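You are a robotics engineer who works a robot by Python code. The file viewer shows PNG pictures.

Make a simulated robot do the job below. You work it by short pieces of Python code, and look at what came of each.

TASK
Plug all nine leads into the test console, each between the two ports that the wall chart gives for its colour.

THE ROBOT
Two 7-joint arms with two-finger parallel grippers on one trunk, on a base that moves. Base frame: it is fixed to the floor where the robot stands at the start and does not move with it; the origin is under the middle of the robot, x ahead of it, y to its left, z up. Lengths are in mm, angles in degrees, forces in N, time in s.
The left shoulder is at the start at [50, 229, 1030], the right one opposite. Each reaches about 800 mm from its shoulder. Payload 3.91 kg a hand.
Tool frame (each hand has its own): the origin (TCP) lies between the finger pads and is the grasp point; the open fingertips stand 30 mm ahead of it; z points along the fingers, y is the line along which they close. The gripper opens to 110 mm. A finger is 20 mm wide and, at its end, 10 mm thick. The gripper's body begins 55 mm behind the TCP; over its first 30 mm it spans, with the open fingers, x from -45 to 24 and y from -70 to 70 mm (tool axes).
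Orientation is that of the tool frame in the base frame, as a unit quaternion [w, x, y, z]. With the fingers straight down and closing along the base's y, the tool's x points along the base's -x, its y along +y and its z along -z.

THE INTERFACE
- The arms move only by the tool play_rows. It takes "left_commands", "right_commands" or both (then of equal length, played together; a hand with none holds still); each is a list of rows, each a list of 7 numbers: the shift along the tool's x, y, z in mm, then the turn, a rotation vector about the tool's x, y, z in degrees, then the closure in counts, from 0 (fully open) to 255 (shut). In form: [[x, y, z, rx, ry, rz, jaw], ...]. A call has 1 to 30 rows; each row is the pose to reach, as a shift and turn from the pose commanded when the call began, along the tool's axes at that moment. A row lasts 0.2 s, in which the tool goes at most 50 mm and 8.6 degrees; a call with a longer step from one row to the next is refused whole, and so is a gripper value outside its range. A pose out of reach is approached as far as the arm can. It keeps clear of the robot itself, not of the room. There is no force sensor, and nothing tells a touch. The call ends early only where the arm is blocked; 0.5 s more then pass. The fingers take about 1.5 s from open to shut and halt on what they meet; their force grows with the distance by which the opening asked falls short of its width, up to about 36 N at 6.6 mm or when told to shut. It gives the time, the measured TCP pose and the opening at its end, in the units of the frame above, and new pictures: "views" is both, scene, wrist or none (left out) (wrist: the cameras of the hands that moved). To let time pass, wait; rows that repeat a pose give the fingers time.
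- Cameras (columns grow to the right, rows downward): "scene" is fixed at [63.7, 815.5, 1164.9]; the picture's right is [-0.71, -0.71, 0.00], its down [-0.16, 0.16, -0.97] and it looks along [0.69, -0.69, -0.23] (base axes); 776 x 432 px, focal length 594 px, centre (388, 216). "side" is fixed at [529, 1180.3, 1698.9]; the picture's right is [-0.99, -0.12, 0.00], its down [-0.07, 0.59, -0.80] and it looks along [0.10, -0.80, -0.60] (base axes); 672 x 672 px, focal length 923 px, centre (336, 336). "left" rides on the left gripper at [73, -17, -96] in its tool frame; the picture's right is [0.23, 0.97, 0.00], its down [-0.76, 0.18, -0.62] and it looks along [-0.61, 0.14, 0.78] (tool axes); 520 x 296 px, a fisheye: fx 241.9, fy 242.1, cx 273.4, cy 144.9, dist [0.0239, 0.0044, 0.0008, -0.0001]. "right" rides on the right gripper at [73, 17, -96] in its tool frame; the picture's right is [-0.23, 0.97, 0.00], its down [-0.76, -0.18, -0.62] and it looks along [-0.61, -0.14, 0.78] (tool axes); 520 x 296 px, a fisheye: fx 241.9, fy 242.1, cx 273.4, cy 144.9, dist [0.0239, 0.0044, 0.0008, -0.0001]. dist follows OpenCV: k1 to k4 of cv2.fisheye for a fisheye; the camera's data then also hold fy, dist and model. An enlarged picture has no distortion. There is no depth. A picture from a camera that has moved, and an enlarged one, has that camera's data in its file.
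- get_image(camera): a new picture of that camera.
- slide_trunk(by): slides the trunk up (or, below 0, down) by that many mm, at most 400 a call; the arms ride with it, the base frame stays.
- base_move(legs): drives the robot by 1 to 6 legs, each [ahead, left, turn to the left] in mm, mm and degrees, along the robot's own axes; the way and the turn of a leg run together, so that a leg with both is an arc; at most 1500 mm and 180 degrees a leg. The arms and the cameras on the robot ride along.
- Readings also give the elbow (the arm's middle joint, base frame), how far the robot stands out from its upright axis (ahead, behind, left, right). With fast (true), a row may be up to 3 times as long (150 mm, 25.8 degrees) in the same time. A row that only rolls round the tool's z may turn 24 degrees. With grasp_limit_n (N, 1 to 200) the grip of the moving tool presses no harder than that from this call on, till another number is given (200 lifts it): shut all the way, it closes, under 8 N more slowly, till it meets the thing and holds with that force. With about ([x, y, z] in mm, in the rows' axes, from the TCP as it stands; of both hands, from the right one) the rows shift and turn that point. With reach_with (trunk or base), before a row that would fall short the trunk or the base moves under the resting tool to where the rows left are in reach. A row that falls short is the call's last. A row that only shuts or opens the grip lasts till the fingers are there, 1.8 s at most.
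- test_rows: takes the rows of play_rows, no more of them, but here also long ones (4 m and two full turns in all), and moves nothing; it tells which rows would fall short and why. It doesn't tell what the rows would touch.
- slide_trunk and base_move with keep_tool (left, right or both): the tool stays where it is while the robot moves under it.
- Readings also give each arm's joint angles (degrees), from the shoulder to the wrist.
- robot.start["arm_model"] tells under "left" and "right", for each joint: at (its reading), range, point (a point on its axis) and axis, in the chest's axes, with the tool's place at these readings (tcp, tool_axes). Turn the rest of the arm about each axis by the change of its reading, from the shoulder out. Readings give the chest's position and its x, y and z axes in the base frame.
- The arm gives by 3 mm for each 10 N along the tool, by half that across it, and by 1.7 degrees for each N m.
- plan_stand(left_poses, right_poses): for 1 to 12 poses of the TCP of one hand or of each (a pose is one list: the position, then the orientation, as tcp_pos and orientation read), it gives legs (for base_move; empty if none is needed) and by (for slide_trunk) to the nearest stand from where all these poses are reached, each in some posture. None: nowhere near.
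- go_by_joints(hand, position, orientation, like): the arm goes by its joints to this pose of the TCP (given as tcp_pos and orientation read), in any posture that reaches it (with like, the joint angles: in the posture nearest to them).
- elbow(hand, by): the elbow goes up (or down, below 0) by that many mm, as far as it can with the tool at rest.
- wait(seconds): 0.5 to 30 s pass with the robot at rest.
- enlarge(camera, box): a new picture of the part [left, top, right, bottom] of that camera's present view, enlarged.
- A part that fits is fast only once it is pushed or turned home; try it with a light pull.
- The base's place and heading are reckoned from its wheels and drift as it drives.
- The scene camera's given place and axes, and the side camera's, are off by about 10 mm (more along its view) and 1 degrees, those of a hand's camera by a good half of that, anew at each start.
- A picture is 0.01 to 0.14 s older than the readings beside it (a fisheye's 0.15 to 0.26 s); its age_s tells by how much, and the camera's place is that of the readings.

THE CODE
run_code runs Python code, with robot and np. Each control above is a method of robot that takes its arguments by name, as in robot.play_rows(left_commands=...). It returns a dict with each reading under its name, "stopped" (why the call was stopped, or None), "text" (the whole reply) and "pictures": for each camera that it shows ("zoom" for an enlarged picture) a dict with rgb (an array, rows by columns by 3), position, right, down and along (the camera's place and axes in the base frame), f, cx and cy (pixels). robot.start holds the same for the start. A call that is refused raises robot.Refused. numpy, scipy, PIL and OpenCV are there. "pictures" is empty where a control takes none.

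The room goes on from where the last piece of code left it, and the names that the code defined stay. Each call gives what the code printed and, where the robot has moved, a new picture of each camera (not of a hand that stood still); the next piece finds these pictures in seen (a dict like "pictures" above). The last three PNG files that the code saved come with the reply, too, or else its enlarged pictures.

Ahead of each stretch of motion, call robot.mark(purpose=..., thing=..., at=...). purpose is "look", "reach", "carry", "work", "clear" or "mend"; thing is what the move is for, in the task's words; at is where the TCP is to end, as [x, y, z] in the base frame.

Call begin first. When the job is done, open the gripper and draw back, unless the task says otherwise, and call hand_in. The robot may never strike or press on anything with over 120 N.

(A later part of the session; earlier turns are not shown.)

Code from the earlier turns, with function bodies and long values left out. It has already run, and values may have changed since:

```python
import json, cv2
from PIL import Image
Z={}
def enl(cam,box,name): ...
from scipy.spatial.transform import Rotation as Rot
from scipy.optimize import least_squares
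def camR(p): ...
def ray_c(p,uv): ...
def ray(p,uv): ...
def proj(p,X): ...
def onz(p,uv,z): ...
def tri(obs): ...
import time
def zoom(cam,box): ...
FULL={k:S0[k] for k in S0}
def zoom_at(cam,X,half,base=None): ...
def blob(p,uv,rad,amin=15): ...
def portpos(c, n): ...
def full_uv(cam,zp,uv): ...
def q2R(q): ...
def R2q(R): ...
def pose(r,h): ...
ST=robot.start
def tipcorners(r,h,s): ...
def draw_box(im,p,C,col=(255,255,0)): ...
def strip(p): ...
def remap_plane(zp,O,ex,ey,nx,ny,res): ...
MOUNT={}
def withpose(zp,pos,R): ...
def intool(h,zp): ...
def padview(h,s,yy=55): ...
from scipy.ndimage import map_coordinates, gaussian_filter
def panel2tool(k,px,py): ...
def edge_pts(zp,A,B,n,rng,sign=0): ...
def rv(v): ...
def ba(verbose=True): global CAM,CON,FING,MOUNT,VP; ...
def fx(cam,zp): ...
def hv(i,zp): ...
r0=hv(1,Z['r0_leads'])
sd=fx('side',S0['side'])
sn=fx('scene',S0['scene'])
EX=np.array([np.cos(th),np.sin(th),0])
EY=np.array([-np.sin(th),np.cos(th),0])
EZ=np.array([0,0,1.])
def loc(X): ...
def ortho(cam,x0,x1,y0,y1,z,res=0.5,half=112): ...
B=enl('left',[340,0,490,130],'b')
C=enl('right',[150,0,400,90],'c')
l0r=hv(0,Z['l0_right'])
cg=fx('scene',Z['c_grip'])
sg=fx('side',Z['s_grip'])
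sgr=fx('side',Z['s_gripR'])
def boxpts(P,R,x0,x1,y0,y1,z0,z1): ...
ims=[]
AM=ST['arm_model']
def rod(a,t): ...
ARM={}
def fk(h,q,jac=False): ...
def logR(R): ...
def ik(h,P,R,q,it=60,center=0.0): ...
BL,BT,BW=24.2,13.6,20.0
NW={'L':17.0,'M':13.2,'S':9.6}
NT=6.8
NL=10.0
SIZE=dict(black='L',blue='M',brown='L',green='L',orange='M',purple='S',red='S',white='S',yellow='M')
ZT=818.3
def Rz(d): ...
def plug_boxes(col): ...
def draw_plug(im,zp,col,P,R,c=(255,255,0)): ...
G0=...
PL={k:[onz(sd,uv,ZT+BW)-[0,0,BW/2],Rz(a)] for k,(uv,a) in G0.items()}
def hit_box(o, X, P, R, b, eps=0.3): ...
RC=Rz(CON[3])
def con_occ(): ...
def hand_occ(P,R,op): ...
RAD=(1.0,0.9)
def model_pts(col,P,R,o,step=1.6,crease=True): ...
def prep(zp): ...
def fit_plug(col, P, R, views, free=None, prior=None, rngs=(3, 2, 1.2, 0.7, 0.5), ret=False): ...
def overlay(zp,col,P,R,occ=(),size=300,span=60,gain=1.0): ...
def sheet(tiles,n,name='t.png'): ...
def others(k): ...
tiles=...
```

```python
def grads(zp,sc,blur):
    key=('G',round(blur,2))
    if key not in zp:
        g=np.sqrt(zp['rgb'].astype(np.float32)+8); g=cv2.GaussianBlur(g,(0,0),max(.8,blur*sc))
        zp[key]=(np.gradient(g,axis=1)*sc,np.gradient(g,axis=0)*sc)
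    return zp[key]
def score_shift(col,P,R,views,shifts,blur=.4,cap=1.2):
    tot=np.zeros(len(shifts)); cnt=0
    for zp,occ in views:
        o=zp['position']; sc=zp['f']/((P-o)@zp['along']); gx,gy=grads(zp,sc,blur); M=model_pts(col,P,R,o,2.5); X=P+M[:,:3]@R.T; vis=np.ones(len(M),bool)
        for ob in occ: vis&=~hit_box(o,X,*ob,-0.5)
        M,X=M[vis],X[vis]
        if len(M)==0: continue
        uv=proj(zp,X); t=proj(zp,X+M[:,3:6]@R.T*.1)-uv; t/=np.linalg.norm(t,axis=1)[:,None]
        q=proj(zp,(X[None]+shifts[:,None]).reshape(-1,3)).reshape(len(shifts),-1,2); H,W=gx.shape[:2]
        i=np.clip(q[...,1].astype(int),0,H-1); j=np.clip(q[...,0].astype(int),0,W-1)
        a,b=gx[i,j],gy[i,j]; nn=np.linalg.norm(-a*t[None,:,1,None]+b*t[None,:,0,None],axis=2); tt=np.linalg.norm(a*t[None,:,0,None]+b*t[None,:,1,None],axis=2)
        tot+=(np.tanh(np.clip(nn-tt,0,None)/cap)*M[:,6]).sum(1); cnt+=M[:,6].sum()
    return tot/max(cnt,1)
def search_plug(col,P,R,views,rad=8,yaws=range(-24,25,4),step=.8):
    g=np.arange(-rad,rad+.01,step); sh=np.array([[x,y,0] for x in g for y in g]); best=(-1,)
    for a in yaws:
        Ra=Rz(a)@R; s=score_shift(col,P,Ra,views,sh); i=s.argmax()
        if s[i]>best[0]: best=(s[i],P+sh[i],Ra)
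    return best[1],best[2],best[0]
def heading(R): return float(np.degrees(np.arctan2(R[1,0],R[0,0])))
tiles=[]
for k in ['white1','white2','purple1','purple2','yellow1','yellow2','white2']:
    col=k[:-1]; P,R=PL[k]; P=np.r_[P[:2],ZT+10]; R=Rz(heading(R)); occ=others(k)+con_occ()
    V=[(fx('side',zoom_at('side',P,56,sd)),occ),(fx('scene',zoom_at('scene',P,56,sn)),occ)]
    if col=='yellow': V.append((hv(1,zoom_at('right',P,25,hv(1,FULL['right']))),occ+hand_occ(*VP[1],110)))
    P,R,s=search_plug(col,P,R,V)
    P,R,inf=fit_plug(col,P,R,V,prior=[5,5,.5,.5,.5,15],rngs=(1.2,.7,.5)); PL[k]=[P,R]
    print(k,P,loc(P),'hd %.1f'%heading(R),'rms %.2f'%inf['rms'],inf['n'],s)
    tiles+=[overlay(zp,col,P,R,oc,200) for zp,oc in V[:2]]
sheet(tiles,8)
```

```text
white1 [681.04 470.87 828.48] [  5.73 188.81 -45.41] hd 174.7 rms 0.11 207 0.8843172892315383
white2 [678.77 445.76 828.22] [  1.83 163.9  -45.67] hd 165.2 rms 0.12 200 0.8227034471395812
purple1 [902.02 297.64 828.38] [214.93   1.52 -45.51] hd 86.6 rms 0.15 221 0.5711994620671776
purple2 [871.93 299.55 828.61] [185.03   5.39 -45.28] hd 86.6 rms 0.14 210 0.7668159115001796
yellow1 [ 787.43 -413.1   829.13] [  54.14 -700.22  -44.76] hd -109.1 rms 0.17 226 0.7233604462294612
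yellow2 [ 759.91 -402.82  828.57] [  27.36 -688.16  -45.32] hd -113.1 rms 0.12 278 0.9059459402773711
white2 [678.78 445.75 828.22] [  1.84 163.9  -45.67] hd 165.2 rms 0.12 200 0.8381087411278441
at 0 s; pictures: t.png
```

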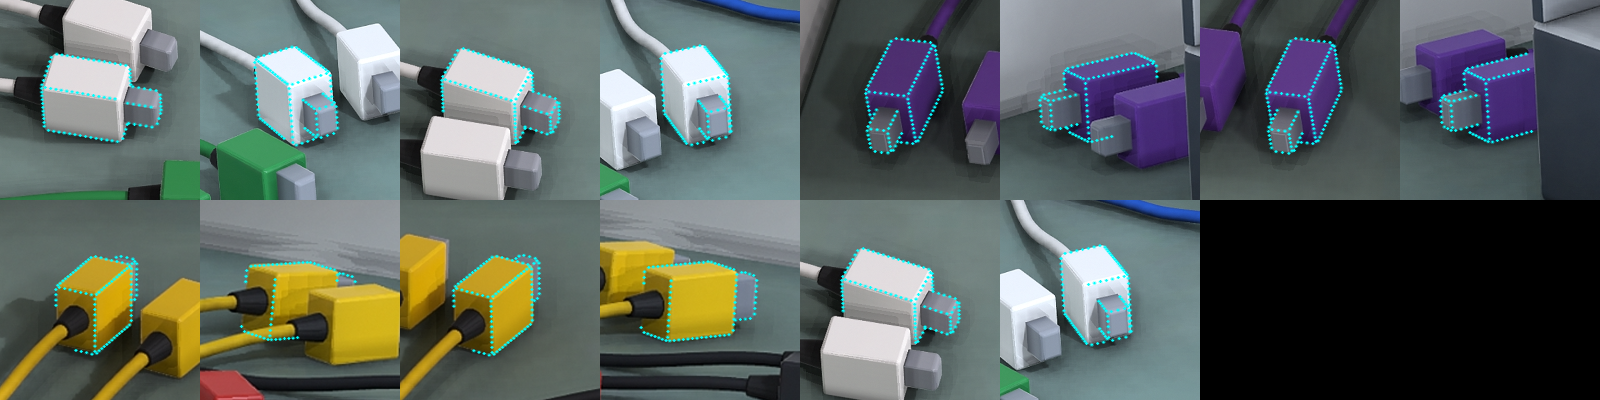

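```python
for h in ARM:
    P,R,pts,J=fk(h,np.zeros(7),True); print(h,P,'\n',R,'\n',np.c_[pts,J[3:].T/200])
    print(fk(h,ST[h+'_joint angles'])[0]+[0,0,1030], ST[h+'_tcp_pos'])
print(robot.test_rows(left_commands=[[0,0,50,0,0,0,0]]))
```

```text
left [  50.12  229.06 -800.04] 
 [[-1.  0.  0.]
 [ 0.  1.  0.]
 [-0.  0. -1.]] 
 [[  50.    164.6     0.      0.     -1.      0.  ]
 [  50.    229.      0.      1.      0.      0.  ]
 [  49.99  229.01  -92.99   -0.      0.      1.  ]
 [  70.    229.01 -310.01   -0.     -1.     -0.  ]
 [  50.01  229.02 -406.06   -0.     -0.      1.  ]
 [  50.09  229.04 -610.04   -0.     -1.     -0.  ]
 [  50.11  229.04 -665.04   -0.     -0.      1.  ]]
[ 520.3   163.03 1134.03] [521.0, 163.3, 1135.5]
right [  50.11 -228.84 -799.9 ] 
 [[-1. -0.  0.]
 [-0.  1.  0.]
 [-0.  0. -1.]] 
 [[  50.   -164.6     0.      0.     -1.      0.  ]
 [  50.   -229.      0.     -1.      0.      0.  ]
 [  50.03 -229.02  -93.02   -0.      0.     -1.  ]
 [  70.1  -228.92 -309.98   -0.     -1.     -0.  ]
 [  50.11 -228.99 -405.98    0.      0.     -1.  ]
 [  50.12 -228.98 -609.9    -0.     -1.     -0.  ]
 [  50.13 -228.92 -664.9     0.      0.     -1.  ]]
[ 372.93 -184.7  1163.28] [374.2, -184.3, 1162.7]
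{'stopped': None, 'text': 'every row is in reach', 'every row is in reach': '', 'pictures': {}}
at 0 s; pictures: scene, side
```

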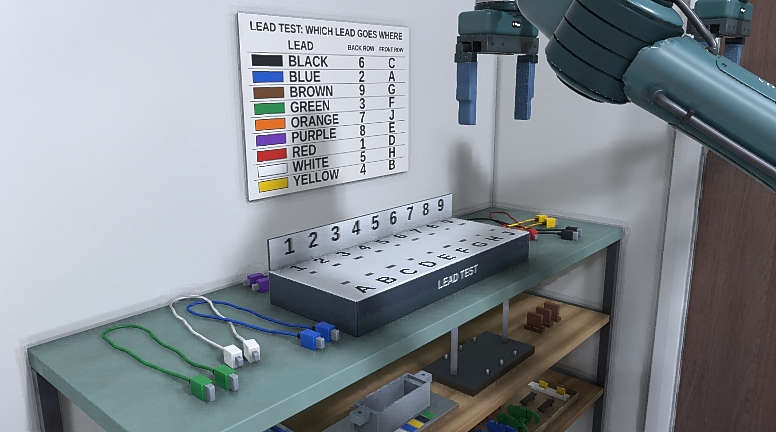

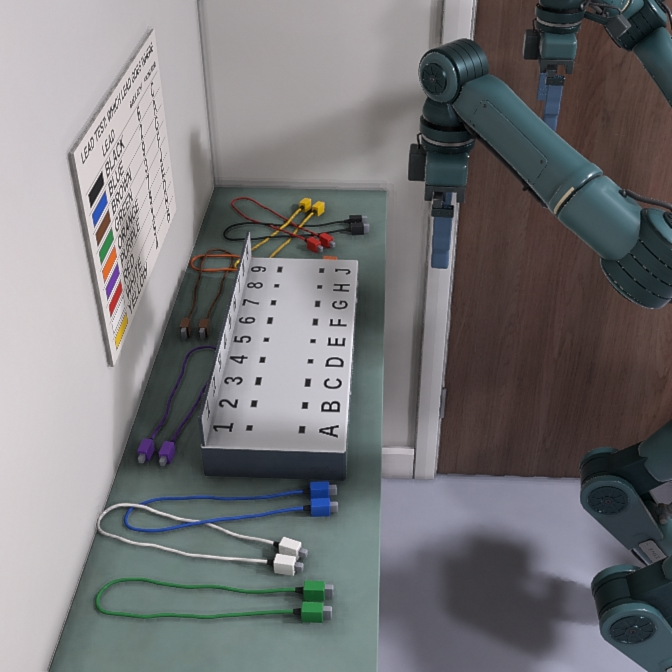

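```python
LIM=ARM['left']['lim']; R00=np.diag([-1.,1,-1]); PSI=np.radians(np.arange(0,360,4))
def Ry_(d): return rv([0,d,0])
def fk2(h,q):
    s=1 if h=='left' else -1; S=np.array([50,s*229,0.])
    Rs=rv([0,-q[0],0])@rv([s*q[1],0,0])@rv([0,0,s*q[2]]); E=S+Rs@[20,0,-310]; Re=Rs@rv([0,-q[3],0]); W=E+Re@[-20,0,-300]
    R=Re@rv([0,0,s*q[4]])@rv([0,-q[5],0])@rv([0,0,s*q[6]])@R00
    return W+190*R[:,2],R,E,W
_q4=np.arange(7.6,150,.1); _d4=np.array([np.linalg.norm(np.array([20,0,-310])+Ry_(-a)@[-20,0,-300]) for a in _q4])
wrap=lambda a:(a+180)%360-180
def ik_all(h,P,R):
    """all postures (chest frame): returns q (n,7), elbow (n,3), margin (n)"""
    s=1 if h=='left' else -1; S=np.array([50,s*229,0.]); W=P-190*R[:,2]-S; d=np.linalg.norm(W)
    if d>=_d4[0] or d<_d4[-1]: return np.zeros((0,7)),np.zeros((0,3)),np.zeros(0)
    q4=np.interp(-d,-_d4,_q4); w=np.array([20,0,-310])+Ry_(-q4)@[-20,0,-300]; a=w/d; b=W/d
    v=np.cross(a,b); Ra=rod(v/np.linalg.norm(v),np.arccos(np.clip(a@b,-1,1)))
    Rs=Rot.from_rotvec(PSI[:,None]*b).as_matrix()@Ra; E=S+Rs@np.array([20,0,-310.])
    b1=np.degrees(np.arctan2(Rs[:,0,2],Rs[:,2,2])); b2=np.degrees(-np.arcsin(np.clip(Rs[:,1,2],-1,1))); b3=np.degrees(np.arctan2(Rs[:,1,0],Rs[:,1,1]))
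    Rw=np.transpose(Rs@Ry_(-q4),(0,2,1))@R@R00
    c2=np.degrees(np.arccos(np.clip(Rw[:,2,2],-1,1))); c1=np.degrees(np.arctan2(Rw[:,1,2],Rw[:,0,2])); c3=np.degrees(np.arctan2(Rw[:,2,1],-Rw[:,2,0]))
    Q=[]
    for A in ((b1,b2,b3),(b1+180,180-b2,b3+180)):
        for C in ((c1,c2,c3),(c1+180,-c2,c3+180)):
            Q.append(np.stack([wrap(-A[0]),wrap(s*A[1]),wrap(s*A[2]),np.full(len(PSI),q4),wrap(s*C[0]),-C[1],wrap(s*C[2])],1))
    Q=np.vstack(Q); E=np.vstack([E]*4); m=np.minimum(Q-LIM[:,0],LIM[:,1]-Q); m[:,3]=np.minimum(Q[:,3]-18,144-Q[:,3]); m=m.min(1); ok=m>0
    return Q[ok],E[ok],m[ok]
def grasp(P,R,phi,delta=3.5,s=2.0,cfg=1):
    a,u=R[:,0],R[:,2]; f=np.radians(phi); d=-np.cos(f)*u+np.sin(f)*a; x=cfg*(np.sin(f)*u+np.cos(f)*a)
    return P+delta*d-s*a-30*d,np.stack([x,np.cross(d,x),d],1)
def seat(n,lean,h=0):
    u=EY*lean; a=-EZ; return portpos(CON,n)+EZ*(BL/2+h),np.stack([a,np.cross(u,a),u],1)
def tochest(B,P,R):
    Rb=Rz(B[2]); return Rb.T@(P-[B[0],B[1],B[3]]),Rb.T@R
def feas(h,B,P,R,ret=False):
    p,r=tochest(B,P,R); Q,E,m=ik_all(h,p,r)
    if len(Q)==0: return (-1,None,None) if ret else -1
    s=1 if h=='left' else -1; Ew=E@Rz(B[2]).T+[B[0],B[1],B[3]]; L=(Ew-CON[:3]); lx,ly=L@EX,L@EY
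    ok=(lx<170)&(ly>-795+85)&((Ew[:,2]>980)|(lx<-200))&((s*E[:,1]>190)|(E[:,0]>230))
    if not ok.any(): return (-1,None,None) if ret else -1
    m=np.where(ok,m,-1); i=m.argmax()
    return (m[i],Q[i],Ew[i]) if ret else m[i]
q=ST['left_joint angles']; P,R,E,W=fk2('left',q); print(P,E); Q,E_,m=ik_all('left',P,R); print(len(Q))
q=ST['right_joint angles']; P,R,E,W=fk2('right',q); print(P,E)
t0=time.time()
def table(h,Bs,poses):
    print('B'.ljust(24),' '.join(k[:7].rjust(7) for k in poses))
    for B in Bs: print(str(B).ljust(24),' '.join(('%d'%feas(h,B,*p)).rjust(7) for p in poses.values()))
pl={k:grasp(*PL[k],50) for k in('green1','white1','blue1')}; pl['blue2']=grasp(*PL['blue2'],38)
for n in '15A8H': pl[n+'L']=grasp(*seat(n,1),50)
for n in '15A8H': pl[n+'R']=grasp(*seat(n,-1),50)
table('left',[(x,y,0,z) for x in(200,280) for y in(0,150) for z in(1030,1130,1230,1280)],pl)
print(time.time()-t0)
```

```text
[520.29 163.03 104.05] [300.65 318.32 160.3 ]
28
[ 372.96 -184.73  133.33] [ 225.59 -406.78  184.56]
B                         green1  white1   blue1   blue2      1L      5L      AL      8L      HL      1R      5R      AR      8R      HR
(200, 0, 0, 1030)             -1      -1      -1      12      36      49      40      38      46      15       6      15      -1      -1
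(200, 0, 0, 1130)             -1      -1      -1      16      44      53      48      37      45      20       7      19      -1      -1
(200, 0, 0, 1230)             -1      -1      -1       8      34      45      55      32      42      24      -1      22      -1      -1
(200, 0, 0, 1280)             -1      -1      -1      -1      25      37      52      22      39      27      -1      23      -1      -1
(200, 150, 0, 1030)            2      -1       3      15      48      39      46       7      19      12      -1      15      -1      -1
(200, 150, 0, 1130)            3      -1       7      20      53      38      47       5      19      16      -1      17      -1      -1
(200, 150, 0, 1230)           -1      -1      -1      22      48      34      55      -1      15      15      -1      20      -1      -1
(200, 150, 0, 1280)           -1      -1      -1       3      41      26      61      -1      11      -1      -1      20      -1      -1
(280, 0, 0, 1030)             12      12      13      13      40      46      37      47      38      15      14      14      -1      -1
(280, 0, 0, 1130)             13      14      16      20      48      48      39      47      40      18      15      16      -1      -1
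(280, 0, 0, 1230)             -1      -1      17      26      55      55      47      44      47      22      15      19      -1      -1
(280, 0, 0, 1280)             -1      -1       7      29      54      62      53      41      47      23      15      21      -1      -1
(280, 150, 0, 1030)           13       8      13      22      43      48      26      21      25      16      -1      18      -1      -1
(280, 150, 0, 1130)           15      10      19      28      45      47      28      21      25      18      -1      20      -1      -1
(280, 150, 0, 1230)           19      15      22      31      53      44      36      17      23      20      -1      19      -1      -1
(280, 150, 0, 1280)           16      -1      22      33      59      42      42      14      21      21      -1      21      -1      -1
0.05412912368774414
at 0 s; pictures: none, as the robot has not moved
```

```python
pr={k:grasp(*PL[k],50) for k in('orange1','black1','red1','red2','yellow1')}; pr['orange2']=grasp(*PL['orange2'],38)
for n in '1B6C9J': pr[n+'R']=grasp(*seat(n,-1),50)
for n in '1B6': pr[n+'L']=grasp(*seat(n,1),50)
table('right',[(x,y,0,z) for x in(280,310) for y in(100,50,0,-60) for z in(1130,1180,1230)],pr)
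def endpinch(P,R,tilt=0,cam=-1,hgt=15.5):
    a=R[:,0]; t=R[:,1]*np.sign(R[:,1]@EX); f=np.radians(tilt); d=-np.cos(f)*EZ+np.sin(f)*t; x=cam*(np.cos(f)*t+np.sin(f)*EZ)
    return np.r_[P[:2],ZT+hgt]-30*d,np.stack([x,np.cross(d,x),d],1)
ps={'purple1':endpinch(*PL['purple1'],14),'purple2':endpinch(*PL['purple2'],0),'brown1':endpinch(*PL['brown1'],14),'brown2':endpinch(*PL['brown2'],0)}
for h in('left','right'): table(h,[(280,y,0,z) for y in(100,50,0,-60) for z in(1080,1130,1180,1230)],ps)
```

```text
B                        orange1  black1    red1    red2 yellow1 orange2      1R      BR      6R      CR      9R      JR      1L      BL      6L
(280, 100, 0, 1130)           10      18       3      -1      21      18      25      39      53      42      48      42      -1      -1      13
(280, 100, 0, 1180)           10      14      -1      -1      26      22      24      38      56      46      52      45      -1      -1      13
(280, 100, 0, 1230)           -1      -1      -1      -1      23      24      22      37      59      45      54      50      -1      -1      13
(280, 50, 0, 1130)             9      18      12       8      20      21      15      30      55      39      51      39      -1      -1       6
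(280, 50, 0, 1180)            10      19      10      -1      22      23      14      29      54      38      54      42      -1      -1       5
(280, 50, 0, 1230)            -1       9      -1      -1      27      24      11      28      52      37      56      47      -1      -1       3
(280, 0, 0, 1130)             10      12      17      14      18      22       3      21      48      30      53      36      -1      -1      -1
(280, 0, 0, 1180)             10      15      18       9      21      23       1      20      47      29      56      39      -1      -1      -1
(280, 0, 0, 1230)             -1      18       5      -1      24      25      -1      19      45      28      58      46      -1      -1      -1
(280, -60, 0, 1130)           10      11      10      19      16      23      -1       9      38      18      36      27      -1      -1      -1
(280, -60, 0, 1180)           10      12      23      18      19      24      -1       8      37      18      42      31      -1      -1      -1
(280, -60, 0, 1230)           -1      14      18      -1      22      25      -1       6      35      16      53      38      -1      -1      -1
(310, 100, 0, 1130)           11      21      12       9      20      20      27      40      46      36      51      35      -1      -1      14
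(310, 100, 0, 1180)           13      23      12       4      24      23      26      39      49      39      53      38      -1      -1      14
(310, 100, 0, 1230)           15      18      -1      -1      28      26      25      39      53      44      55      43      -1      -1      14
(310, 50, 0, 1130)            12      14      17      15      18      22      18      31      47      40      49      32      -1      -1       7
(310, 50, 0, 1180)            14      17      18      16      21      26      17      30      50      39      52      35      -1      -1       7
(310, 50, 0, 1230)            15      19      15       1      26      27      15      30      55      38      57      40      -1      -1       7
(310, 0, 0, 1130)             14      11      22      19      17      25       7      22      51      31      41      30      -1      -1      -1
(310, 0, 0, 1180)             15      14      23      20      19      25       6      21      50      30      50      34      -1      -1      -1
(310, 0, 0, 1230)             15      16      23      16      23      28       3      20      48      29      56      39      -1      -1      -1
(310, -60, 0, 1130)           15       5      10       9      15      26      -1      10      41      19       9      24      -1      -1      -1
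(310, -60, 0, 1180)           16      15      11      23      18      27      -1       9      40      19      37      31      -1      -1      -1
(310, -60, 0, 1230)           15      16      14      24      20      28      -1       8      39      18      44      35      -1      -1      -1
B                        purple1 purple2  brown1  brown2
(280, 100, 0, 1080)           43      35      -1      -1
(280, 100, 0, 1130)           46      38      -1      -1
(280, 100, 0, 1180)           46      38      -1      -1
(280, 100, 0, 1230)           41      31      -1      -1
(280, 50, 0, 1080)            44      35      10      -1
(280, 50, 0, 1130)            48      39       4      -1
(280, 50, 0, 1180)            47      38      -1      -1
(280, 50, 0, 1230)            41      31      -1      -1
(280, 0, 0, 1080)             44      34      22      10
(280, 0, 0, 1130)             48      39      20       5
(280, 0, 0, 1180)             45      36      16      -1
(280, 0, 0, 1230)             39      29       1      -1
(280, -60, 0, 1080)           44      34      33      25
(280, -60, 0, 1130)           44      35      32      22
(280, -60, 0, 1180)           40      31      29      16
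(280, -60, 0, 1230)           34      23      20       2
B                        purple1 purple2  brown1  brown2
(280, 100, 0, 1080)           -1      -1      36      28
(280, 100, 0, 1130)           -1      -1      35      25
(280, 100, 0, 1180)           -1      -1      32      19
(280, 100, 0, 1230)           -1      -1      24       8
(280, 50, 0, 1080)            -1      -1      28      19
(280, 50, 0, 1130)            -1      -1      27      15
(280, 50, 0, 1180)            -1      -1      24       7
(280, 50, 0, 1230)            -1      -1      14      -1
(280, 0, 0, 1080)             -1      -1      18      -1
(280, 0, 0, 1130)             -1      -1      17      -1
(280, 0, 0, 1180)             -1      -1      10      -1
(280, 0, 0, 1230)             -1      -1      -1      -1
(280, -60, 0, 1080)           -1      -1      -1      -1
(280, -60, 0, 1130)           -1      -1      -1      -1
(280, -60, 0, 1180)           -1      -1      -1      -1
(280, -60, 0, 1230)           -1      -1      -1      -1
at 0 s; pictures: none, as the robot has not moved
```

```python
A=enl('side',[492,420,672,600],'a'); B=enl('right',[0,0,200,100],'b'); C=enl('right',[330,0,520,100],'c')
print(onz(l0r,(425,107),60),onz(l0r,(425,107),150))
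```

```text
[ 58.36 -91.47  60.  ] [ 88.79 -73.36 150.  ]
at 0 s; pictures: a.png, b.png, c.png
```

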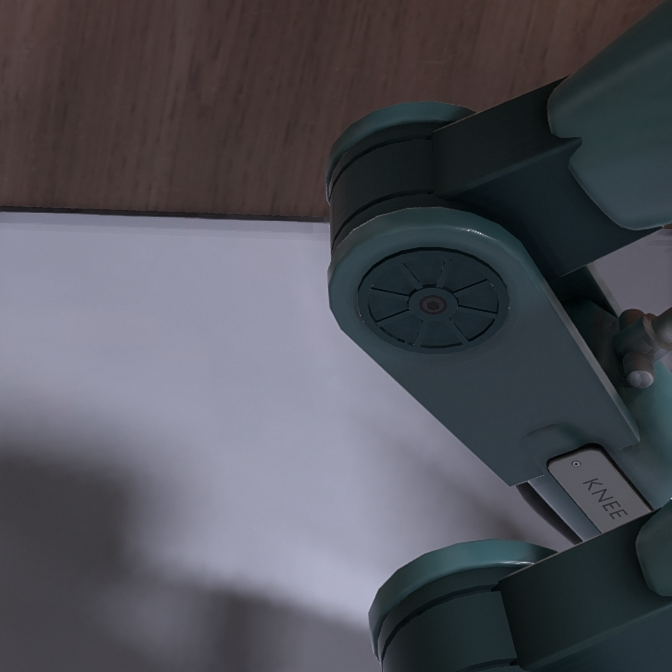

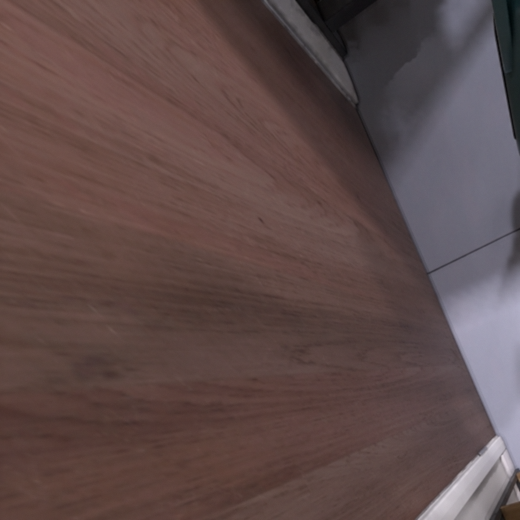

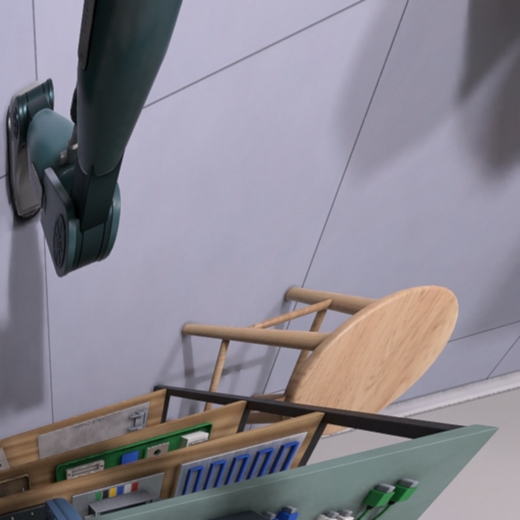

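```python
def branches(h,B,P,R):
    p,r=tochest(B,P,R); Q,E,m=ik_all(h,p,r); out=[]
    for sg in(1,-1):
        k=(np.sign(Q[:,5])==sg) if len(Q) else np.zeros(0,bool)
        if k.any():
            i=np.where(k)[0][m[k].argmax()]; Ew=E@Rz(B[2]).T+[B[0],B[1],B[3]]
            out.append('   m%3d q%s elbow%s  (elb z %d..%d)'%(m[i],np.round(Q[i]).astype(int),np.round(Ew[i]).astype(int),Ew[k,2].min(),Ew[k,2].max()))
    return '\n'.join(out)
B0=(295,70,0,1130)
for k in('green1','green2','white1','blue1'): print(k);print(branches('left',B0,*grasp(*PL[k],50)))
pp=CON[:3]+EX*188.5+EY*3-EZ*45.5
print('purple');print(branches('left',B0,*grasp(pp,RC@Rz(90),48)))
for n in '3F8E':
    print(n,'L');print(branches('left',B0,*grasp(*seat(n,1),50)))
print('RIGHT')
for k in('orange1','black1','red1','red2','yellow1'): print(k);print(branches('right',B0,*grasp(*PL[k],50)))
pp=CON[:3]+EX*188.5-EY*284-EZ*45.5
print('brown');print(branches('right',B0,*grasp(pp,RC@Rz(90),48)))
for n in '1D9J':
    print(n,'R');print(branches('right',B0,*grasp(*seat(n,-1),50)))
for n in '9G':
    print(n,'L');print(branches('right',B0,*grasp(*seat(n,1),50)))
```

```text
green1
   m 21 q[ 89   3 125  60  33  93 135] elbow[ 654  331 1114]  (elb z 1000..1152)
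   m 20 q[  87    2  122   60 -144  -94  -46] elbow[ 654  326 1106]  (elb z 1000..1144)
green2
   m 20 q[ 89  -2 124  64  36  93 135] elbow[ 655  304 1115]  (elb z 1002..1157)
   m 19 q[  89   -2  124   64 -144  -93  -45] elbow[ 655  304 1115]  (elb z 1002..1151)
white1
   m 16 q[ 90  -6 128  58  31  94 138] elbow[ 655  282 1117]  (elb z 1008..1147)
   m 15 q[  88   -7  124   58 -146  -96  -43] elbow[ 654  276 1109]  (elb z 1008..1142)
blue1
   m 16 q[  94   42 -131   75  -47   98 -151] elbow[ 585  496 1136]  (elb z 1051..1169)
   m 16 q[  94   42 -131   75  133  -98   29] elbow[ 585  496 1136]  (elb z 1051..1169)
purple
   m 17 q[  87   -1 -130   40  -95   96  136] elbow[ 653  277 1100]  (elb z 967..1116)
   m 17 q[  87   -1 -130   40   85  -96  -44] elbow[ 653  277 1100]  (elb z 967..1116)
3 L
   m 42 q[  88   53 -102  101  -62   48  127] elbow[ 547  534 1120]  (elb z 874..1252)
   m 42 q[ 55  49 -57 101  96 -69 -45] elbow[ 529  521 1015]  (elb z 874..1230)
F L
   m 20 q[  33   13  -35  111 -122   94  152] elbow[524 355 883]  (elb z 855..1280)
   m 32 q[ 42  22 -47 111  67 -82 -22] elbow[550 403 921]  (elb z 855..1280)
8 L
   m 28 q[ 101    9 -119   83  -50   29  144] elbow[ 651  329 1177]  (elb z 906..1256)
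   m 37 q[ 80  14 -90  83  96 -48 -23] elbow[ 646  355 1077]  (elb z 906..1256)
E L
   m 21 q[  32   23  -33  115 -114   91  150] elbow[515 408 893]  (elb z 849..1272)
   m 29 q[ 37  28 -39 115  70 -85 -27] elbow[525 433 915]  (elb z 849..1260)
RIGHT
orange1
   m  8 q[  90   26 -131   54  -47  106 -163] elbow[ 631 -281 1118]  (elb z 1060..1141)
   m 10 q[  92   25 -135   54  136 -104   16] elbow[ 633 -275 1124]  (elb z 1060..1141)
black1
   m 19 q[ 89  -4 126  56  28  92 134] elbow[ 655 -154 1111]  (elb z 991..1141)
   m 17 q[  86   -6  119   56 -145  -94  -49] elbow[ 654 -145 1097]  (elb z 991..1140)
red1
   m 12 q[  88   41 -132   44  -31  102 -149] elbow[ 589 -350 1110]  (elb z 1043..1122)
   m 12 q[  88   41 -132   44  149 -102   31] elbow[ 589 -350 1110]  (elb z 1043..1126)
red2
   m  9 q[  87   33 -137   36  -26  105 -152] elbow[ 612 -316 1102]  (elb z 1053..1108)
   m  9 q[  86   34 -133   36  151 -105   29] elbow[ 609 -319 1099]  (elb z 1053..1108)
yellow1
   m 20 q[  91   40 -124   68 -108   95  140] elbow[ 593 -347 1124]  (elb z 904..1164)
   m 20 q[  91   40 -124   68   72  -95  -40] elbow[ 593 -347 1124]  (elb z 904..1162)
brown
   m 25 q[  85   18 -121   43  -14   60  -99] elbow[ 644 -237 1095]  (elb z 959..1124)
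   m 25 q[ 75  21 -92  43 136 -65  92] elbow[ 632 -249 1052]  (elb z 959..1124)
1 R
   m 20 q[ 79  -2 -89  68 -82  51 150] elbow[ 648 -128 1071]  (elb z 938..1229)
   m 20 q[ 79  -2 -89  68  98 -51 -30] elbow[ 648 -128 1071]  (elb z 938..1229)
D R
   m 24 q[ 105   22 -122  106  -57   24  145] elbow[ 632 -258 1197]  (elb z 863..1286)
   m 38 q[  93   27 -107  106  104  -36  -25] elbow[ 630 -282 1137]  (elb z 863..1286)
9 R
   m 51 q[ 82  54 -93  89 -57  63 109] elbow[ 540 -400 1102]  (elb z 906..1247)
   m 46 q[ 73  54 -79  89 116 -68 -67] elbow[ 535 -398 1075]  (elb z 906..1247)
J R
   m 37 q[  88   65 -102  107  -57   56  113] elbow[ 493 -432 1121]  (elb z 884..1287)
   m 37 q[  88   65 -102  107  123  -56  -67] elbow[ 493 -432 1121]  (elb z 884..1271)
9 L
   m 19 q[ 107    9 -128   85  -86   94  -25] elbow[ 644 -191 1206]  (elb z 1122..1257)
   m 16 q[ 107    9 -128   85   94  -94  155] elbow[ 644 -191 1206]  (elb z 1122..1257)
G L
   m 19 q[ 108   -4 -124   90  -76   96  -10] elbow[ 642 -122 1214]  (elb z 1139..1281)
   m  7 q[ 118  -13 -137   90  118  -82  165] elbow[ 615  -76 1260]  (elb z 1139..1281)
at 0 s; pictures: none, as the robot has not moved
```

```python
def best(h,B,P,R,near=None):
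    p,r=tochest(B,P,R); Q,E,m=ik_all(h,p,r)
    if len(Q)==0: return -1,None,None
    Ew=E@Rz(B[2]).T+[B[0],B[1],B[3]]; L=Ew-CON[:3]
    ok=(Q[:,5]<0)&(Q[:,2]<20)&(L@EX<170)&(L@EY>-710)&((Ew[:,2]>980)|(L@EX<-200))
    if not ok.any(): return -1,None,None
    i=np.where(ok,m,-1).argmax(); return m[i],Q[i],Ew[i]
def table(h,Bs,poses):
    print('B'.ljust(24),' '.join(k[:7].rjust(7) for k in poses))
    for B in Bs: print(str(B).ljust(24),' '.join(('%d'%best(h,B,*p)[0]).rjust(7) for p in poses.values()))
pl={k:grasp(*PL[k],48) for k in('green1','green2','white1','white2','blue1')}; pl['blue2']=grasp(*PL['blue2'],38)
pl['purple']=grasp(CON[:3]+EX*188.5+EY*3-EZ*45.5,RC@Rz(90),48)
for n in '2A3F8EH': pl[n+'L']=grasp(*seat(n,1),48)
table('left',[(x,y,a,z) for x in(295,) for y in(70,130,200,260) for a in (0,-15) for z in(1130,1180,1230)],pl)
def rel(P0,R0,P,R): return list(R0.T@(P-P0))+list(np.degrees(logR(R0.T@R)))
for k in('green1','blue1'):
    B=(295,130,0,1160); p,r=tochest(B,*pl[k]); print(k,best('left',B,*pl[k]))
    print(robot.test_rows(left_commands=[[float(v) for v in rel(*pose(ST,'left'),p+[0,0,1030],r)]+[0]])['text'])
```

```text
B                         green1  green2  white1  white2   blue1   blue2  purple      2L      AL      3L      FL      8L      EL      HL
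(295, 70, 0, 1130)            10      10      10      12      17      25      17      43      30      43      32      37      29      41
(295, 70, 0, 1180)            13      14      13      14      20      27       9      47      33      46      36      36      32      40
(295, 70, 0, 1230)            17      18      15      17      22      29      -1      52      38      51      40      35      37      39
(295, 70, -15, 1130)           9       9      10      11      18      24      16      31      20      29      19      43      15      29
(295, 70, -15, 1180)          16      16      16      16      22      28      19      35      23      33      22      47      19      33
(295, 70, -15, 1230)          22      22      20      22      27      35      22      39      29      38      27      51      24      38
(295, 130, 0, 1130)           12      14      12      13      20      26       4      42      26      42      38      27      32      30
(295, 130, 0, 1180)           16      17      15      15      22      30      -1      45      29      46      41      26      36      29
(295, 130, 0, 1230)           19      20      17      18      24      32      -1      50      34      50      46      24      41      28
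(295, 130, -15, 1130)         12      12      12      13      22      28      16      28      15      28      24      49      19      38
(295, 130, -15, 1180)         18      19      18      18      26      32      17      32      19      32      27      48      22      41
(295, 130, -15, 1230)         23      23      22      21      29      36      21      37      24      37      32      46      27      46
(295, 200, 0, 1130)           15      16      14      15      23      30      -1      42      24      45      35      13      39      17
(295, 200, 0, 1180)           18      19      16      16      25      33      -1      45      28      48      35      12      43      16
(295, 200, 0, 1230)           21      21      18      18      26      33      -1      50      33      53      34       9      43      15
(295, 200, -15, 1130)         15      16      15      16      26      33      13      28      12      30      32      36      25      36
(295, 200, -15, 1180)         20      23      19      20      29      36      15      31      16      34      36      35      29      36
(295, 200, -15, 1230)         26      26      23      23      32      38      -1      36      21      38      41      33      34      34
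(295, 260, 0, 1130)           19      19      16      16      26      33      -1      45      25      48      24      -1      33       5
(295, 260, 0, 1180)           21      22      17      17      27      33      -1      48      29      47      24      -1      33       4
(295, 260, 0, 1230)           22      24      18      19      28      34      -1      53      34      45      23      -1      32       2
(295, 260, -15, 1130)         20      21      18      18      29      35       1      30      13      34      42      24      33      25
(295, 260, -15, 1180)         24      24      21      21      32      37      -1      33      16      38      43      23      37      24
(295, 260, -15, 1230)         27      27      24      24      34      39      -1      38      22      42      41      20      42      23
green1 (np.float64(14.95881898183282), array([  90.99,   48.36, -132.04,   68.3 ,  121.2 ,  -99.13,   13.58]), array([ 562.3 ,  580.79, 1150.36]))
every row is in reach
blue1 (np.float64(21.837771719073913), array([  88.76,   37.32, -125.16,   76.23,  131.17,  -92.04,   36.01]), array([ 601.13,  533.95, 1142.94]))
every row is in reach
at 0 s; pictures: scene, side
```

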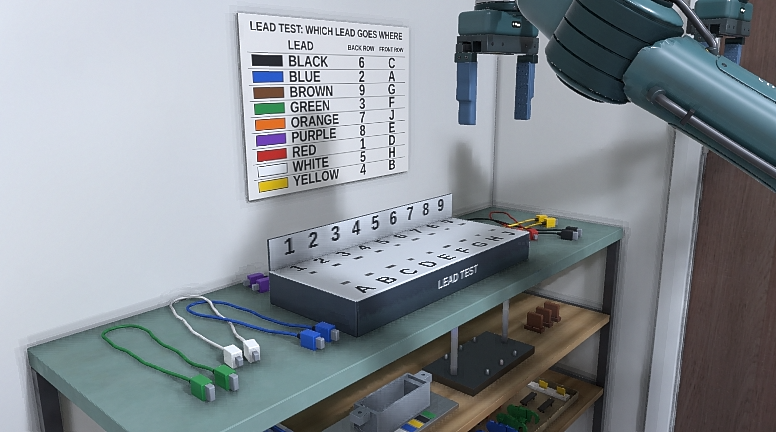

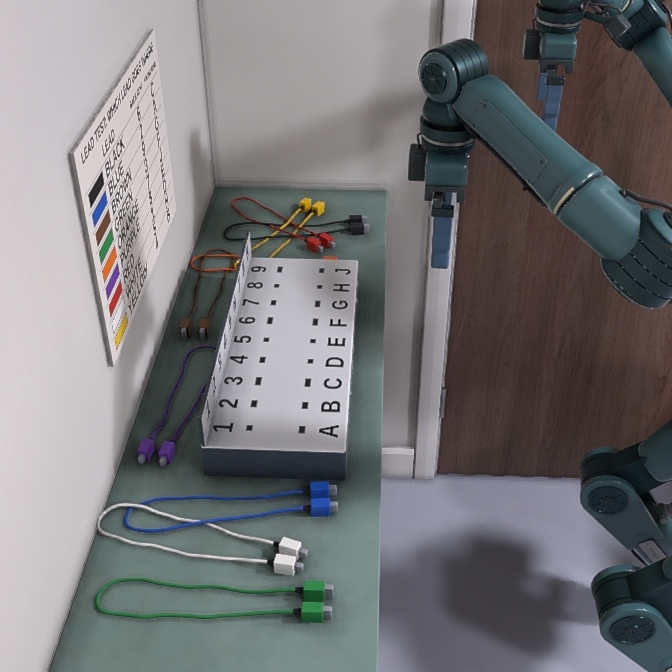

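```python
pr={k:grasp(*PL[k],48) for k in('orange1','black1','black2','red1','red2','yellow1')}; pr['orange2']=grasp(*PL['orange2'],38)
pr['brown']=grasp(CON[:3]+EX*188.5-EY*284-EZ*45.5,RC@Rz(90),48)
for n in '1B6C9J': pr[n+'R']=grasp(*seat(n,-1),48)
res=[]
for x in(295,315):
  for y in(0,30,60,90,120):
    for a in(-8,-4,0,4,8):
      for z in(1120,1150,1180,1210):
        B=(x,y,a,z); ml=[best('left',B,*p)[0] for p in pl.values()]; mr=[best('right',B,*p)[0] for p in pr.values()]
        res.append((min(ml+mr),min(ml),min(mr),B))
res.sort(reverse=True)
for r in res[:12]: print(np.round(r[:3]),r[3])
table('left',[r[3] for r in res[:3]]+[(310,60,0,1170)],pl); table('right',[r[3] for r in res[:3]]+[(310,60,0,1170)],pr)
```

```text
[17. 17. 17.] (315, 60, 0, 1210)
[15. 15. 15.] (315, 60, 0, 1180)
[14. 15. 14.] (315, 60, -4, 1180)
[14. 14. 15.] (315, 60, 4, 1180)
[14. 15. 14.] (315, 30, 0, 1210)
[14. 16. 14.] (315, 90, 0, 1180)
[13. 13. 15.] (315, 30, 0, 1180)
[13. 13. 16.] (315, 30, 4, 1180)
[13. 13. 13.] (315, 0, 4, 1210)
[12. 12. 13.] (315, 60, 0, 1150)
[12. 12. 13.] (295, 30, 0, 1180)
[12. 13. 12.] (315, 90, 4, 1150)
B                         green1  green2  white1  white2   blue1   blue2  purple      2L      AL      3L      FL      8L      EL      HL
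(315, 60, 0, 1210)            17      17      16      18      22      30      17      45      32      44      33      39      30      42
(315, 60, 0, 1180)            15      16      14      16      20      28      19      42      30      41      31      40      27      41
(315, 60, -4, 1180)           15      16      14      17      21      28      19      39      27      37      27      45      24      38
(310, 60, 0, 1170)            14      14      14      15      20      27      19      43      30      42      31      40      28      42
B                        orange1  black1  black2    red1    red2 yellow1 orange2   brown      1R      BR      6R      CR      9R      JR
(315, 60, 0, 1210)            17      16      17      21      18      24      26      19      19      33      52      42      51      38
(315, 60, 0, 1180)            16      14      16      21      18      23      24      27      20      33      49      42      50      35
(315, 60, -4, 1180)           14      13      14      18      15      23      24      17      14      29      53      37      50      39
(310, 60, 0, 1170)            16      14      14      20      17      23      25      26      20      33      49      42      49      36
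at 0 s; pictures: none, as the robot has not moved
```

```python
B0=(315,60,0,1195)
Pg,Rg=grasp(*PL['green1'],48); preL=(Pg-Rg[:,2]*35+EZ*70,Rg)
Pb,Rb=pr['brown']; parkR=(np.array([740,-200,1090.]),Rb)
for h,p in(('left',preL),('right',parkR)):
    m,q,E=best(h,B0,*p); print(h,m,q,E); q0=np.array(ST[h+'_joint angles'])
    for t in np.linspace(0,1,9):
        P,R,E,W=fk2(h,q0+(q-q0)*t); print('  ',P+[0,0,1195],E+[0,0,1195],R[:,2])
    pp,rr=tochest(B0,*p); Q,E,m=ik_all(h,pp,rr); k=(Q[:,5]<0)&(Q[:,2]<20); print(np.c_[Q[k],E[k]+[315,60,1195],m[k]][::3].round())
```

```text
left 7.391847023312025 [  98.52   52.44 -135.63   61.52  118.4  -107.61    3.12] [ 564.98  526.21 1210.49]
   [ 520.29  163.03 1299.05] [ 300.65  318.32 1355.3 ] [-0.  0. -1.]
   [ 559.58   98.17 1282.41] [ 303.61  339.01 1336.71] [ 0.06 -0.53 -0.84]
   [ 615.85   74.84 1308.23] [ 303.94  359.32 1317.61] [ 0.25 -0.86 -0.44]
   [ 695.75  127.34 1326.46] [ 301.58  379.12 1298.31] [ 0.6  -0.8  -0.07]
   [ 762.69  248.51 1283.26] [ 296.49  398.29 1279.15] [ 0.93 -0.38 -0.  ]
   [ 761.45  388.87 1168.75] [ 288.71  416.71 1260.46] [ 0.94  0.14 -0.31]
   [ 667.1   486.14 1030.79] [ 278.28  434.25 1242.57] [ 0.52  0.43 -0.74]
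   [513.52 508.11 940.79] [ 265.31  450.79 1225.81] [-0.17  0.33 -0.93]
   [371.91 476.89 939.22] [ 249.98  466.21 1210.49] [-0.74 -0.04 -0.67]
[[  90.   56. -119.   62.  109. -113.    6.  553.  536. 1186.    2.]
 [  99.   52. -136.   62.  118. -108.    3.  565.  526. 1210.    7.]]
right 25.31435850250827 [ 48.95  63.77 -32.43 100.34 119.62 -89.69 119.96] [ 486.66 -442.34 1111.44]
   [ 372.96 -184.73 1328.33] [ 225.59 -406.78 1379.56] [ 0. -0. -1.]
   [ 359.19  -91.49 1336.75] [ 247.66 -420.55 1339.  ] [-0.22  0.6  -0.77]
   [ 367.01  -52.5  1409.74] [ 260.21 -433.97 1296.49] [-0.3   0.94 -0.18]
   [ 431.89  -82.42 1477.73] [ 263.26 -446.97 1254.23] [-0.05  0.92  0.38]
   [ 532.08 -152.71 1472.75] [ 257.41 -459.45 1214.36] [0.42 0.71 0.57]
   [ 609.23 -217.96 1380.8 ] [ 243.7  -471.31 1178.79] [0.8  0.52 0.31]
   [ 614.96 -249.86 1246.91] [ 223.61 -482.48 1149.1 ] [ 0.84  0.51 -0.19]
   [ 542.64 -253.85 1136.63] [ 198.93 -492.85 1126.43] [ 0.5   0.64 -0.59]
   [ 425. -260. 1090.] [ 171.66 -502.34 1111.44] [-0.05  0.74 -0.67]
[[ 133.   66. -141.  100.  154.  -66.   95.  475. -448. 1277.    6.]
 [ 113.   72. -114.  100.  143.  -71.  103.  473. -458. 1232.   21.]
 [  83.   73.  -77.  100.  133.  -77.  111.  475. -459. 1185.   31.]
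 [  58.   68.  -46.  100.  125.  -84.  117.  481. -452. 1140.   31.]
 [  46.   61.  -27.  100.  117.  -92.  121.  490. -436. 1098.   23.]
 [  40.   53.  -14.  100.  110. -101.  125.  503. -412. 1060.   14.]
 [  38.   44.   -5.  100.  103. -110.  128.  518. -382. 1029.    5.]]
at 0 s; pictures: none, as the robot has not moved
```

```python
Po,Ro=grasp(PL['orange1'][0],RC@Rz(180),25); parkR=(Po+EZ*150+np.array([10,-10,0]),Ro)
preL=(Pg-Rg[:,2]*30+EZ*45,Rg)
QQ={}
for h,p in(('left',preL),('right',parkR)):
    m,q,E=best(h,B0,*p); print(h,m,q,E); q0=np.array(ST[h+'_joint angles']); QQ[h]=q
    for t in np.linspace(0,1,9):
        P,R,E,W=fk2(h,q0+(q-q0)*t); print('  ',P+[0,0,1195],E+[0,0,1195],R[:,2])
    pp,rr=tochest(B0,*p); print(pp+[0,0,1195])
```

```text
left 9.952565503981035 [  93.59   51.87 -133.62   59.77  117.65 -105.05    2.61] [ 568.25  523.93 1193.94]
   [ 520.29  163.03 1299.05] [ 300.65  318.32 1355.3 ] [-0.  0. -1.]
   [ 560.14   98.38 1278.24] [ 305.19  338.64 1334.12] [ 0.05 -0.53 -0.84]
   [ 617.31   74.79 1299.02] [ 306.75  358.59 1312.42] [ 0.23 -0.86 -0.45]
   [ 698.36  126.14 1311.4 ] [ 305.23  378.05 1290.6 ] [ 0.59 -0.81 -0.08]
   [ 765.94  245.56 1262.54] [ 300.65  396.9  1269.07] [ 0.92 -0.4  -0.02]
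   [ 764.24  384.77 1144.05] [ 293.02  415.03 1248.24] [ 0.94  0.12 -0.33]
   [ 668.33  482.67 1004.3 ] [ 282.46  432.31 1228.52] [ 0.51  0.41 -0.75]
   [512.42 506.7  913.59] [ 269.13  448.65 1210.29] [-0.17  0.32 -0.93]
   [368.2  476.67 910.88] [ 253.25  463.93 1193.94] [-0.74 -0.04 -0.67]
[368.2  476.67 910.88]
right 21.87238946232273 [ 111.53   45.13 -125.13   91.87  119.54  -91.37   33.44] [ 583.47 -377.14 1268.81]
   [ 372.96 -184.73 1328.33] [ 225.59 -406.78 1379.56] [ 0. -0. -1.]
   [ 372.65  -94.08 1322.63] [ 234.49 -410.47 1366.84] [-0.17  0.51 -0.84]
   [ 397.88  -31.71 1362.14] [ 242.44 -414.21 1353.64] [-0.18  0.88 -0.43]
   [ 473.12  -19.84 1399.66] [ 249.39 -417.97 1340.03] [ 0.09  1.   -0.01]
   [ 575.82  -59.73 1380.41] [ 255.32 -421.77 1326.1 ] [0.53 0.84 0.11]
   [ 648.62 -131.31 1285.15] [ 260.2  -425.59 1311.92] [ 0.84  0.53 -0.15]
   [ 641.09 -203.91 1148.46] [ 264.02 -429.43 1297.59] [ 0.75  0.21 -0.63]
   [ 549.03 -253.45 1036.85] [ 266.77 -433.28 1283.19] [ 0.25  0.02 -0.97]
   [ 420.51 -276.23 1002.33] [ 268.47 -437.14 1268.81] [-0.42 -0.03 -0.91]
[ 420.51 -276.23 1002.33]
at 0 s; pictures: none, as the robot has not moved
```

```python
def show(r):
    print({k:v for k,v in r.items() if k not in('pictures','text') and 'axes' not in k})
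robot.mark(purpose='reach',thing='green lead',at=[float(v) for v in preL[0]])
r=robot.slide_trunk(by=165); show(r)
for h,p in(('left',preL),('right',parkR)):
    pp,rr=tochest(B0,*p)
    if h=='right': robot.mark(purpose='reach',thing='orange lead',at=[float(v) for v in parkR[0]])
    try:
        r=robot.go_by_joints(hand=h,position=[float(v) for v in pp+[0,0,1195]],orientation=R2q(rr),like=[float(v) for v in QQ[h]]); show(r)
    except robot.Refused as e: print('refused',e); break
```

```text
{'stopped': None, 'time_s': 2.5, 'left_tcp_pos': [520.0, 163.4, 1298.7], 'left_orientation': [0.001, 0.0, 1.0, 0.0], 'left_opening': 110.1, 'left_joint angles': [122.9, 20.4, -91.6, 55.2, -69.0, 115.2, -140.8], 'left_elbow': [301.8, 316.8, 1355.6], 'right_tcp_pos': [374.0, -184.8, 1326.9], 'right_orientation': [0.0, 0.0, 1.0, 0.0], 'right_opening': 110.0, 'right_joint angles': [136.6, 38.6, -92.1, 90.0, -51.1, 115.4, -120.2], 'right_elbow': [226.9, -407.9, 1380.8], 'trunk travel left (down, up)': [-415.0, 88.0], 'robot x, y, heading': [-4.4, -3.3, -0.0], 'stands out': [568.0, 295.0, 381.0, 470.0], 'chest position': [0.8, -0.4, 1193.7]}
{'stopped': None, 'time_s': 8.1, 'left_tcp_pos': [368.0, 476.6, 912.1], 'left_orientation': [-0.408, -0.031, 0.912, -0.011], 'left_opening': 110.1, 'left_joint angles': [92.1, 52.6, -130.5, 59.5, 115.8, -106.1, 3.3], 'left_elbow': [251.4, 463.7, 1191.7], 'right_tcp_pos': [372.7, -184.3, 1328.0], 'right_orientation': [0.001, 0.0, 1.0, 0.0], 'right_opening': 110.0, 'right_joint angles': [136.5, 38.7, -92.2, 90.3, -51.2, 115.1, -120.1], 'right_elbow': [224.8, -406.1, 1377.6], 'trunk travel left (down, up)': [-415.0, 88.0], 'robot x, y, heading': [-4.4, -3.3, -0.0], 'stands out': [559.0, 295.0, 550.0, 470.0], 'chest position': [0.5, 0.8, 1196.5]}
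{'stopped': None, 'time_s': 13.4, 'left_tcp_pos': [368.4, 476.4, 911.9], 'left_orientation': [-0.406, -0.029, 0.913, -0.009], 'left_opening': 110.1, 'left_joint angles': [92.2, 52.6, -130.5, 59.7, 115.7, -106.2, 3.3], 'left_elbow': [252.2, 466.2, 1187.9], 'right_tcp_pos': [421.0, -277.5, 1001.2], 'right_orientation': [-0.218, -0.031, 0.975, -0.008], 'right_opening': 110.0, 'right_joint angles': [108.7, 46.3, -120.8, 91.8, 117.3, -93.7, 34.7], 'right_elbow': [267.6, -440.5, 1257.9], 'trunk travel left (down, up)': [-415.0, 88.0], 'robot x, y, heading': [-4.4, -3.3, -0.0], 'stands out': [559.0, 295.0, 550.0, 514.0], 'chest position': [-1.4, 0.1, 1193.9]}
at 13 s; pictures: scene, right, left, side
```

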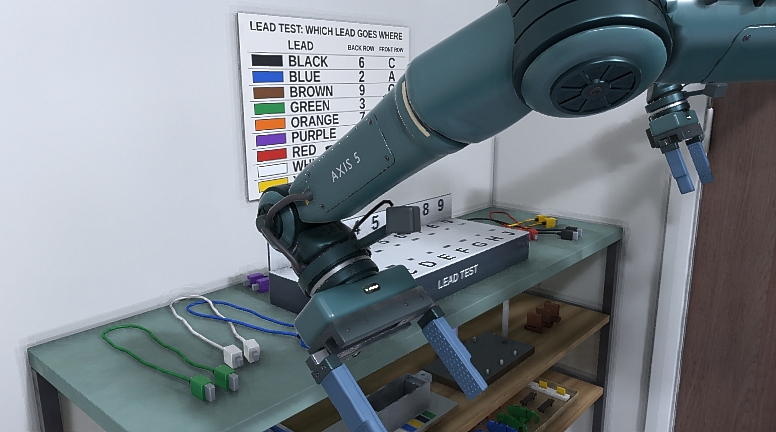

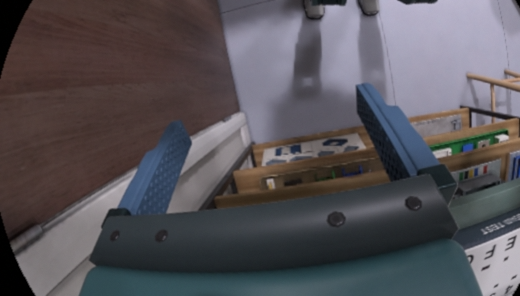

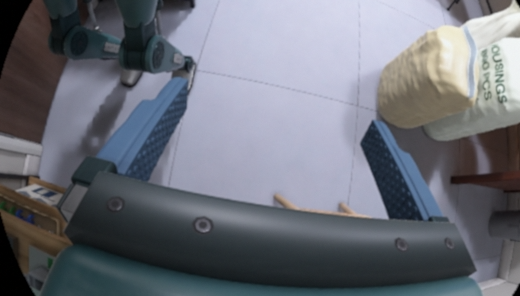

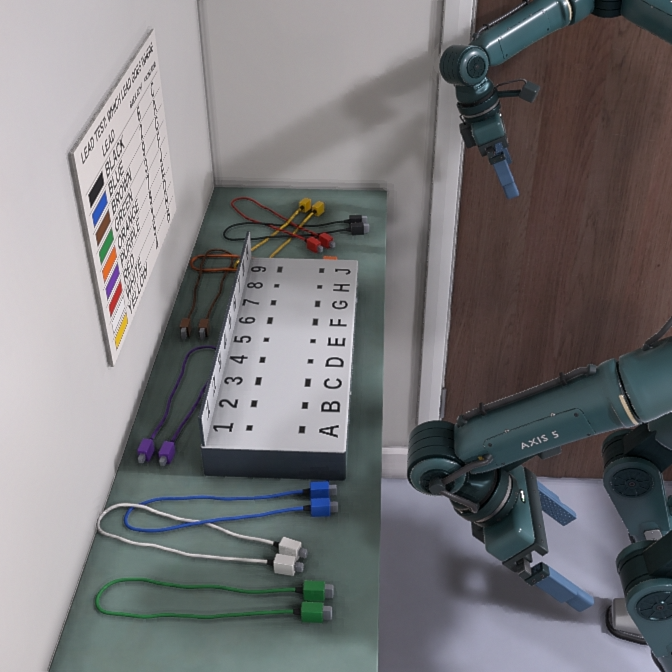

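```python
robot.mark(purpose='reach',thing='green lead',at=[float(v) for v in preL[0]])
r=robot.base_move(legs=[[315,60,0]]); show(r); print(r['chest axes']); LAST=r
```

```text
{'stopped': "stopped in leg 1: the robot was blocked (the scanner: something stands in the base's way); the commanded pose is now the measured one", 'time_s': 20.1, 'left_tcp_pos': [666.4, 534.1, 911.5], 'left_orientation': [-0.406, -0.03, 0.913, -0.01], 'left_opening': 110.1, 'left_joint angles': [92.3, 52.7, -130.5, 59.9, 115.7, -106.2, 3.4], 'left_elbow': [548.2, 524.7, 1188.8], 'right_tcp_pos': [719.5, -219.4, 1001.6], 'right_orientation': [-0.216, -0.033, 0.976, -0.008], 'right_opening': 110.0, 'right_joint angles': [108.8, 46.3, -120.8, 91.8, 117.3, -93.7, 34.6], 'right_elbow': [571.0, -385.9, 1257.9], 'trunk travel left (down, up)': [-414.0, 89.0], 'robot x, y, heading': [298.6, 57.6, 0.3], 'stands out': [559.0, 295.0, 550.0, 514.0], 'chest position': [299.1, 56.8, 1193.6], 'stopped in leg 1': "the robot was blocked (the scanner: something stands in the base's way); the commanded pose is now the measured one"}
[[1.0, 0.0011, 0.0], [-0.0011, 1.0, 0.0], [0.0, 0.0, 1.0]]
at 20 s; pictures: scene, right, left, side
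```

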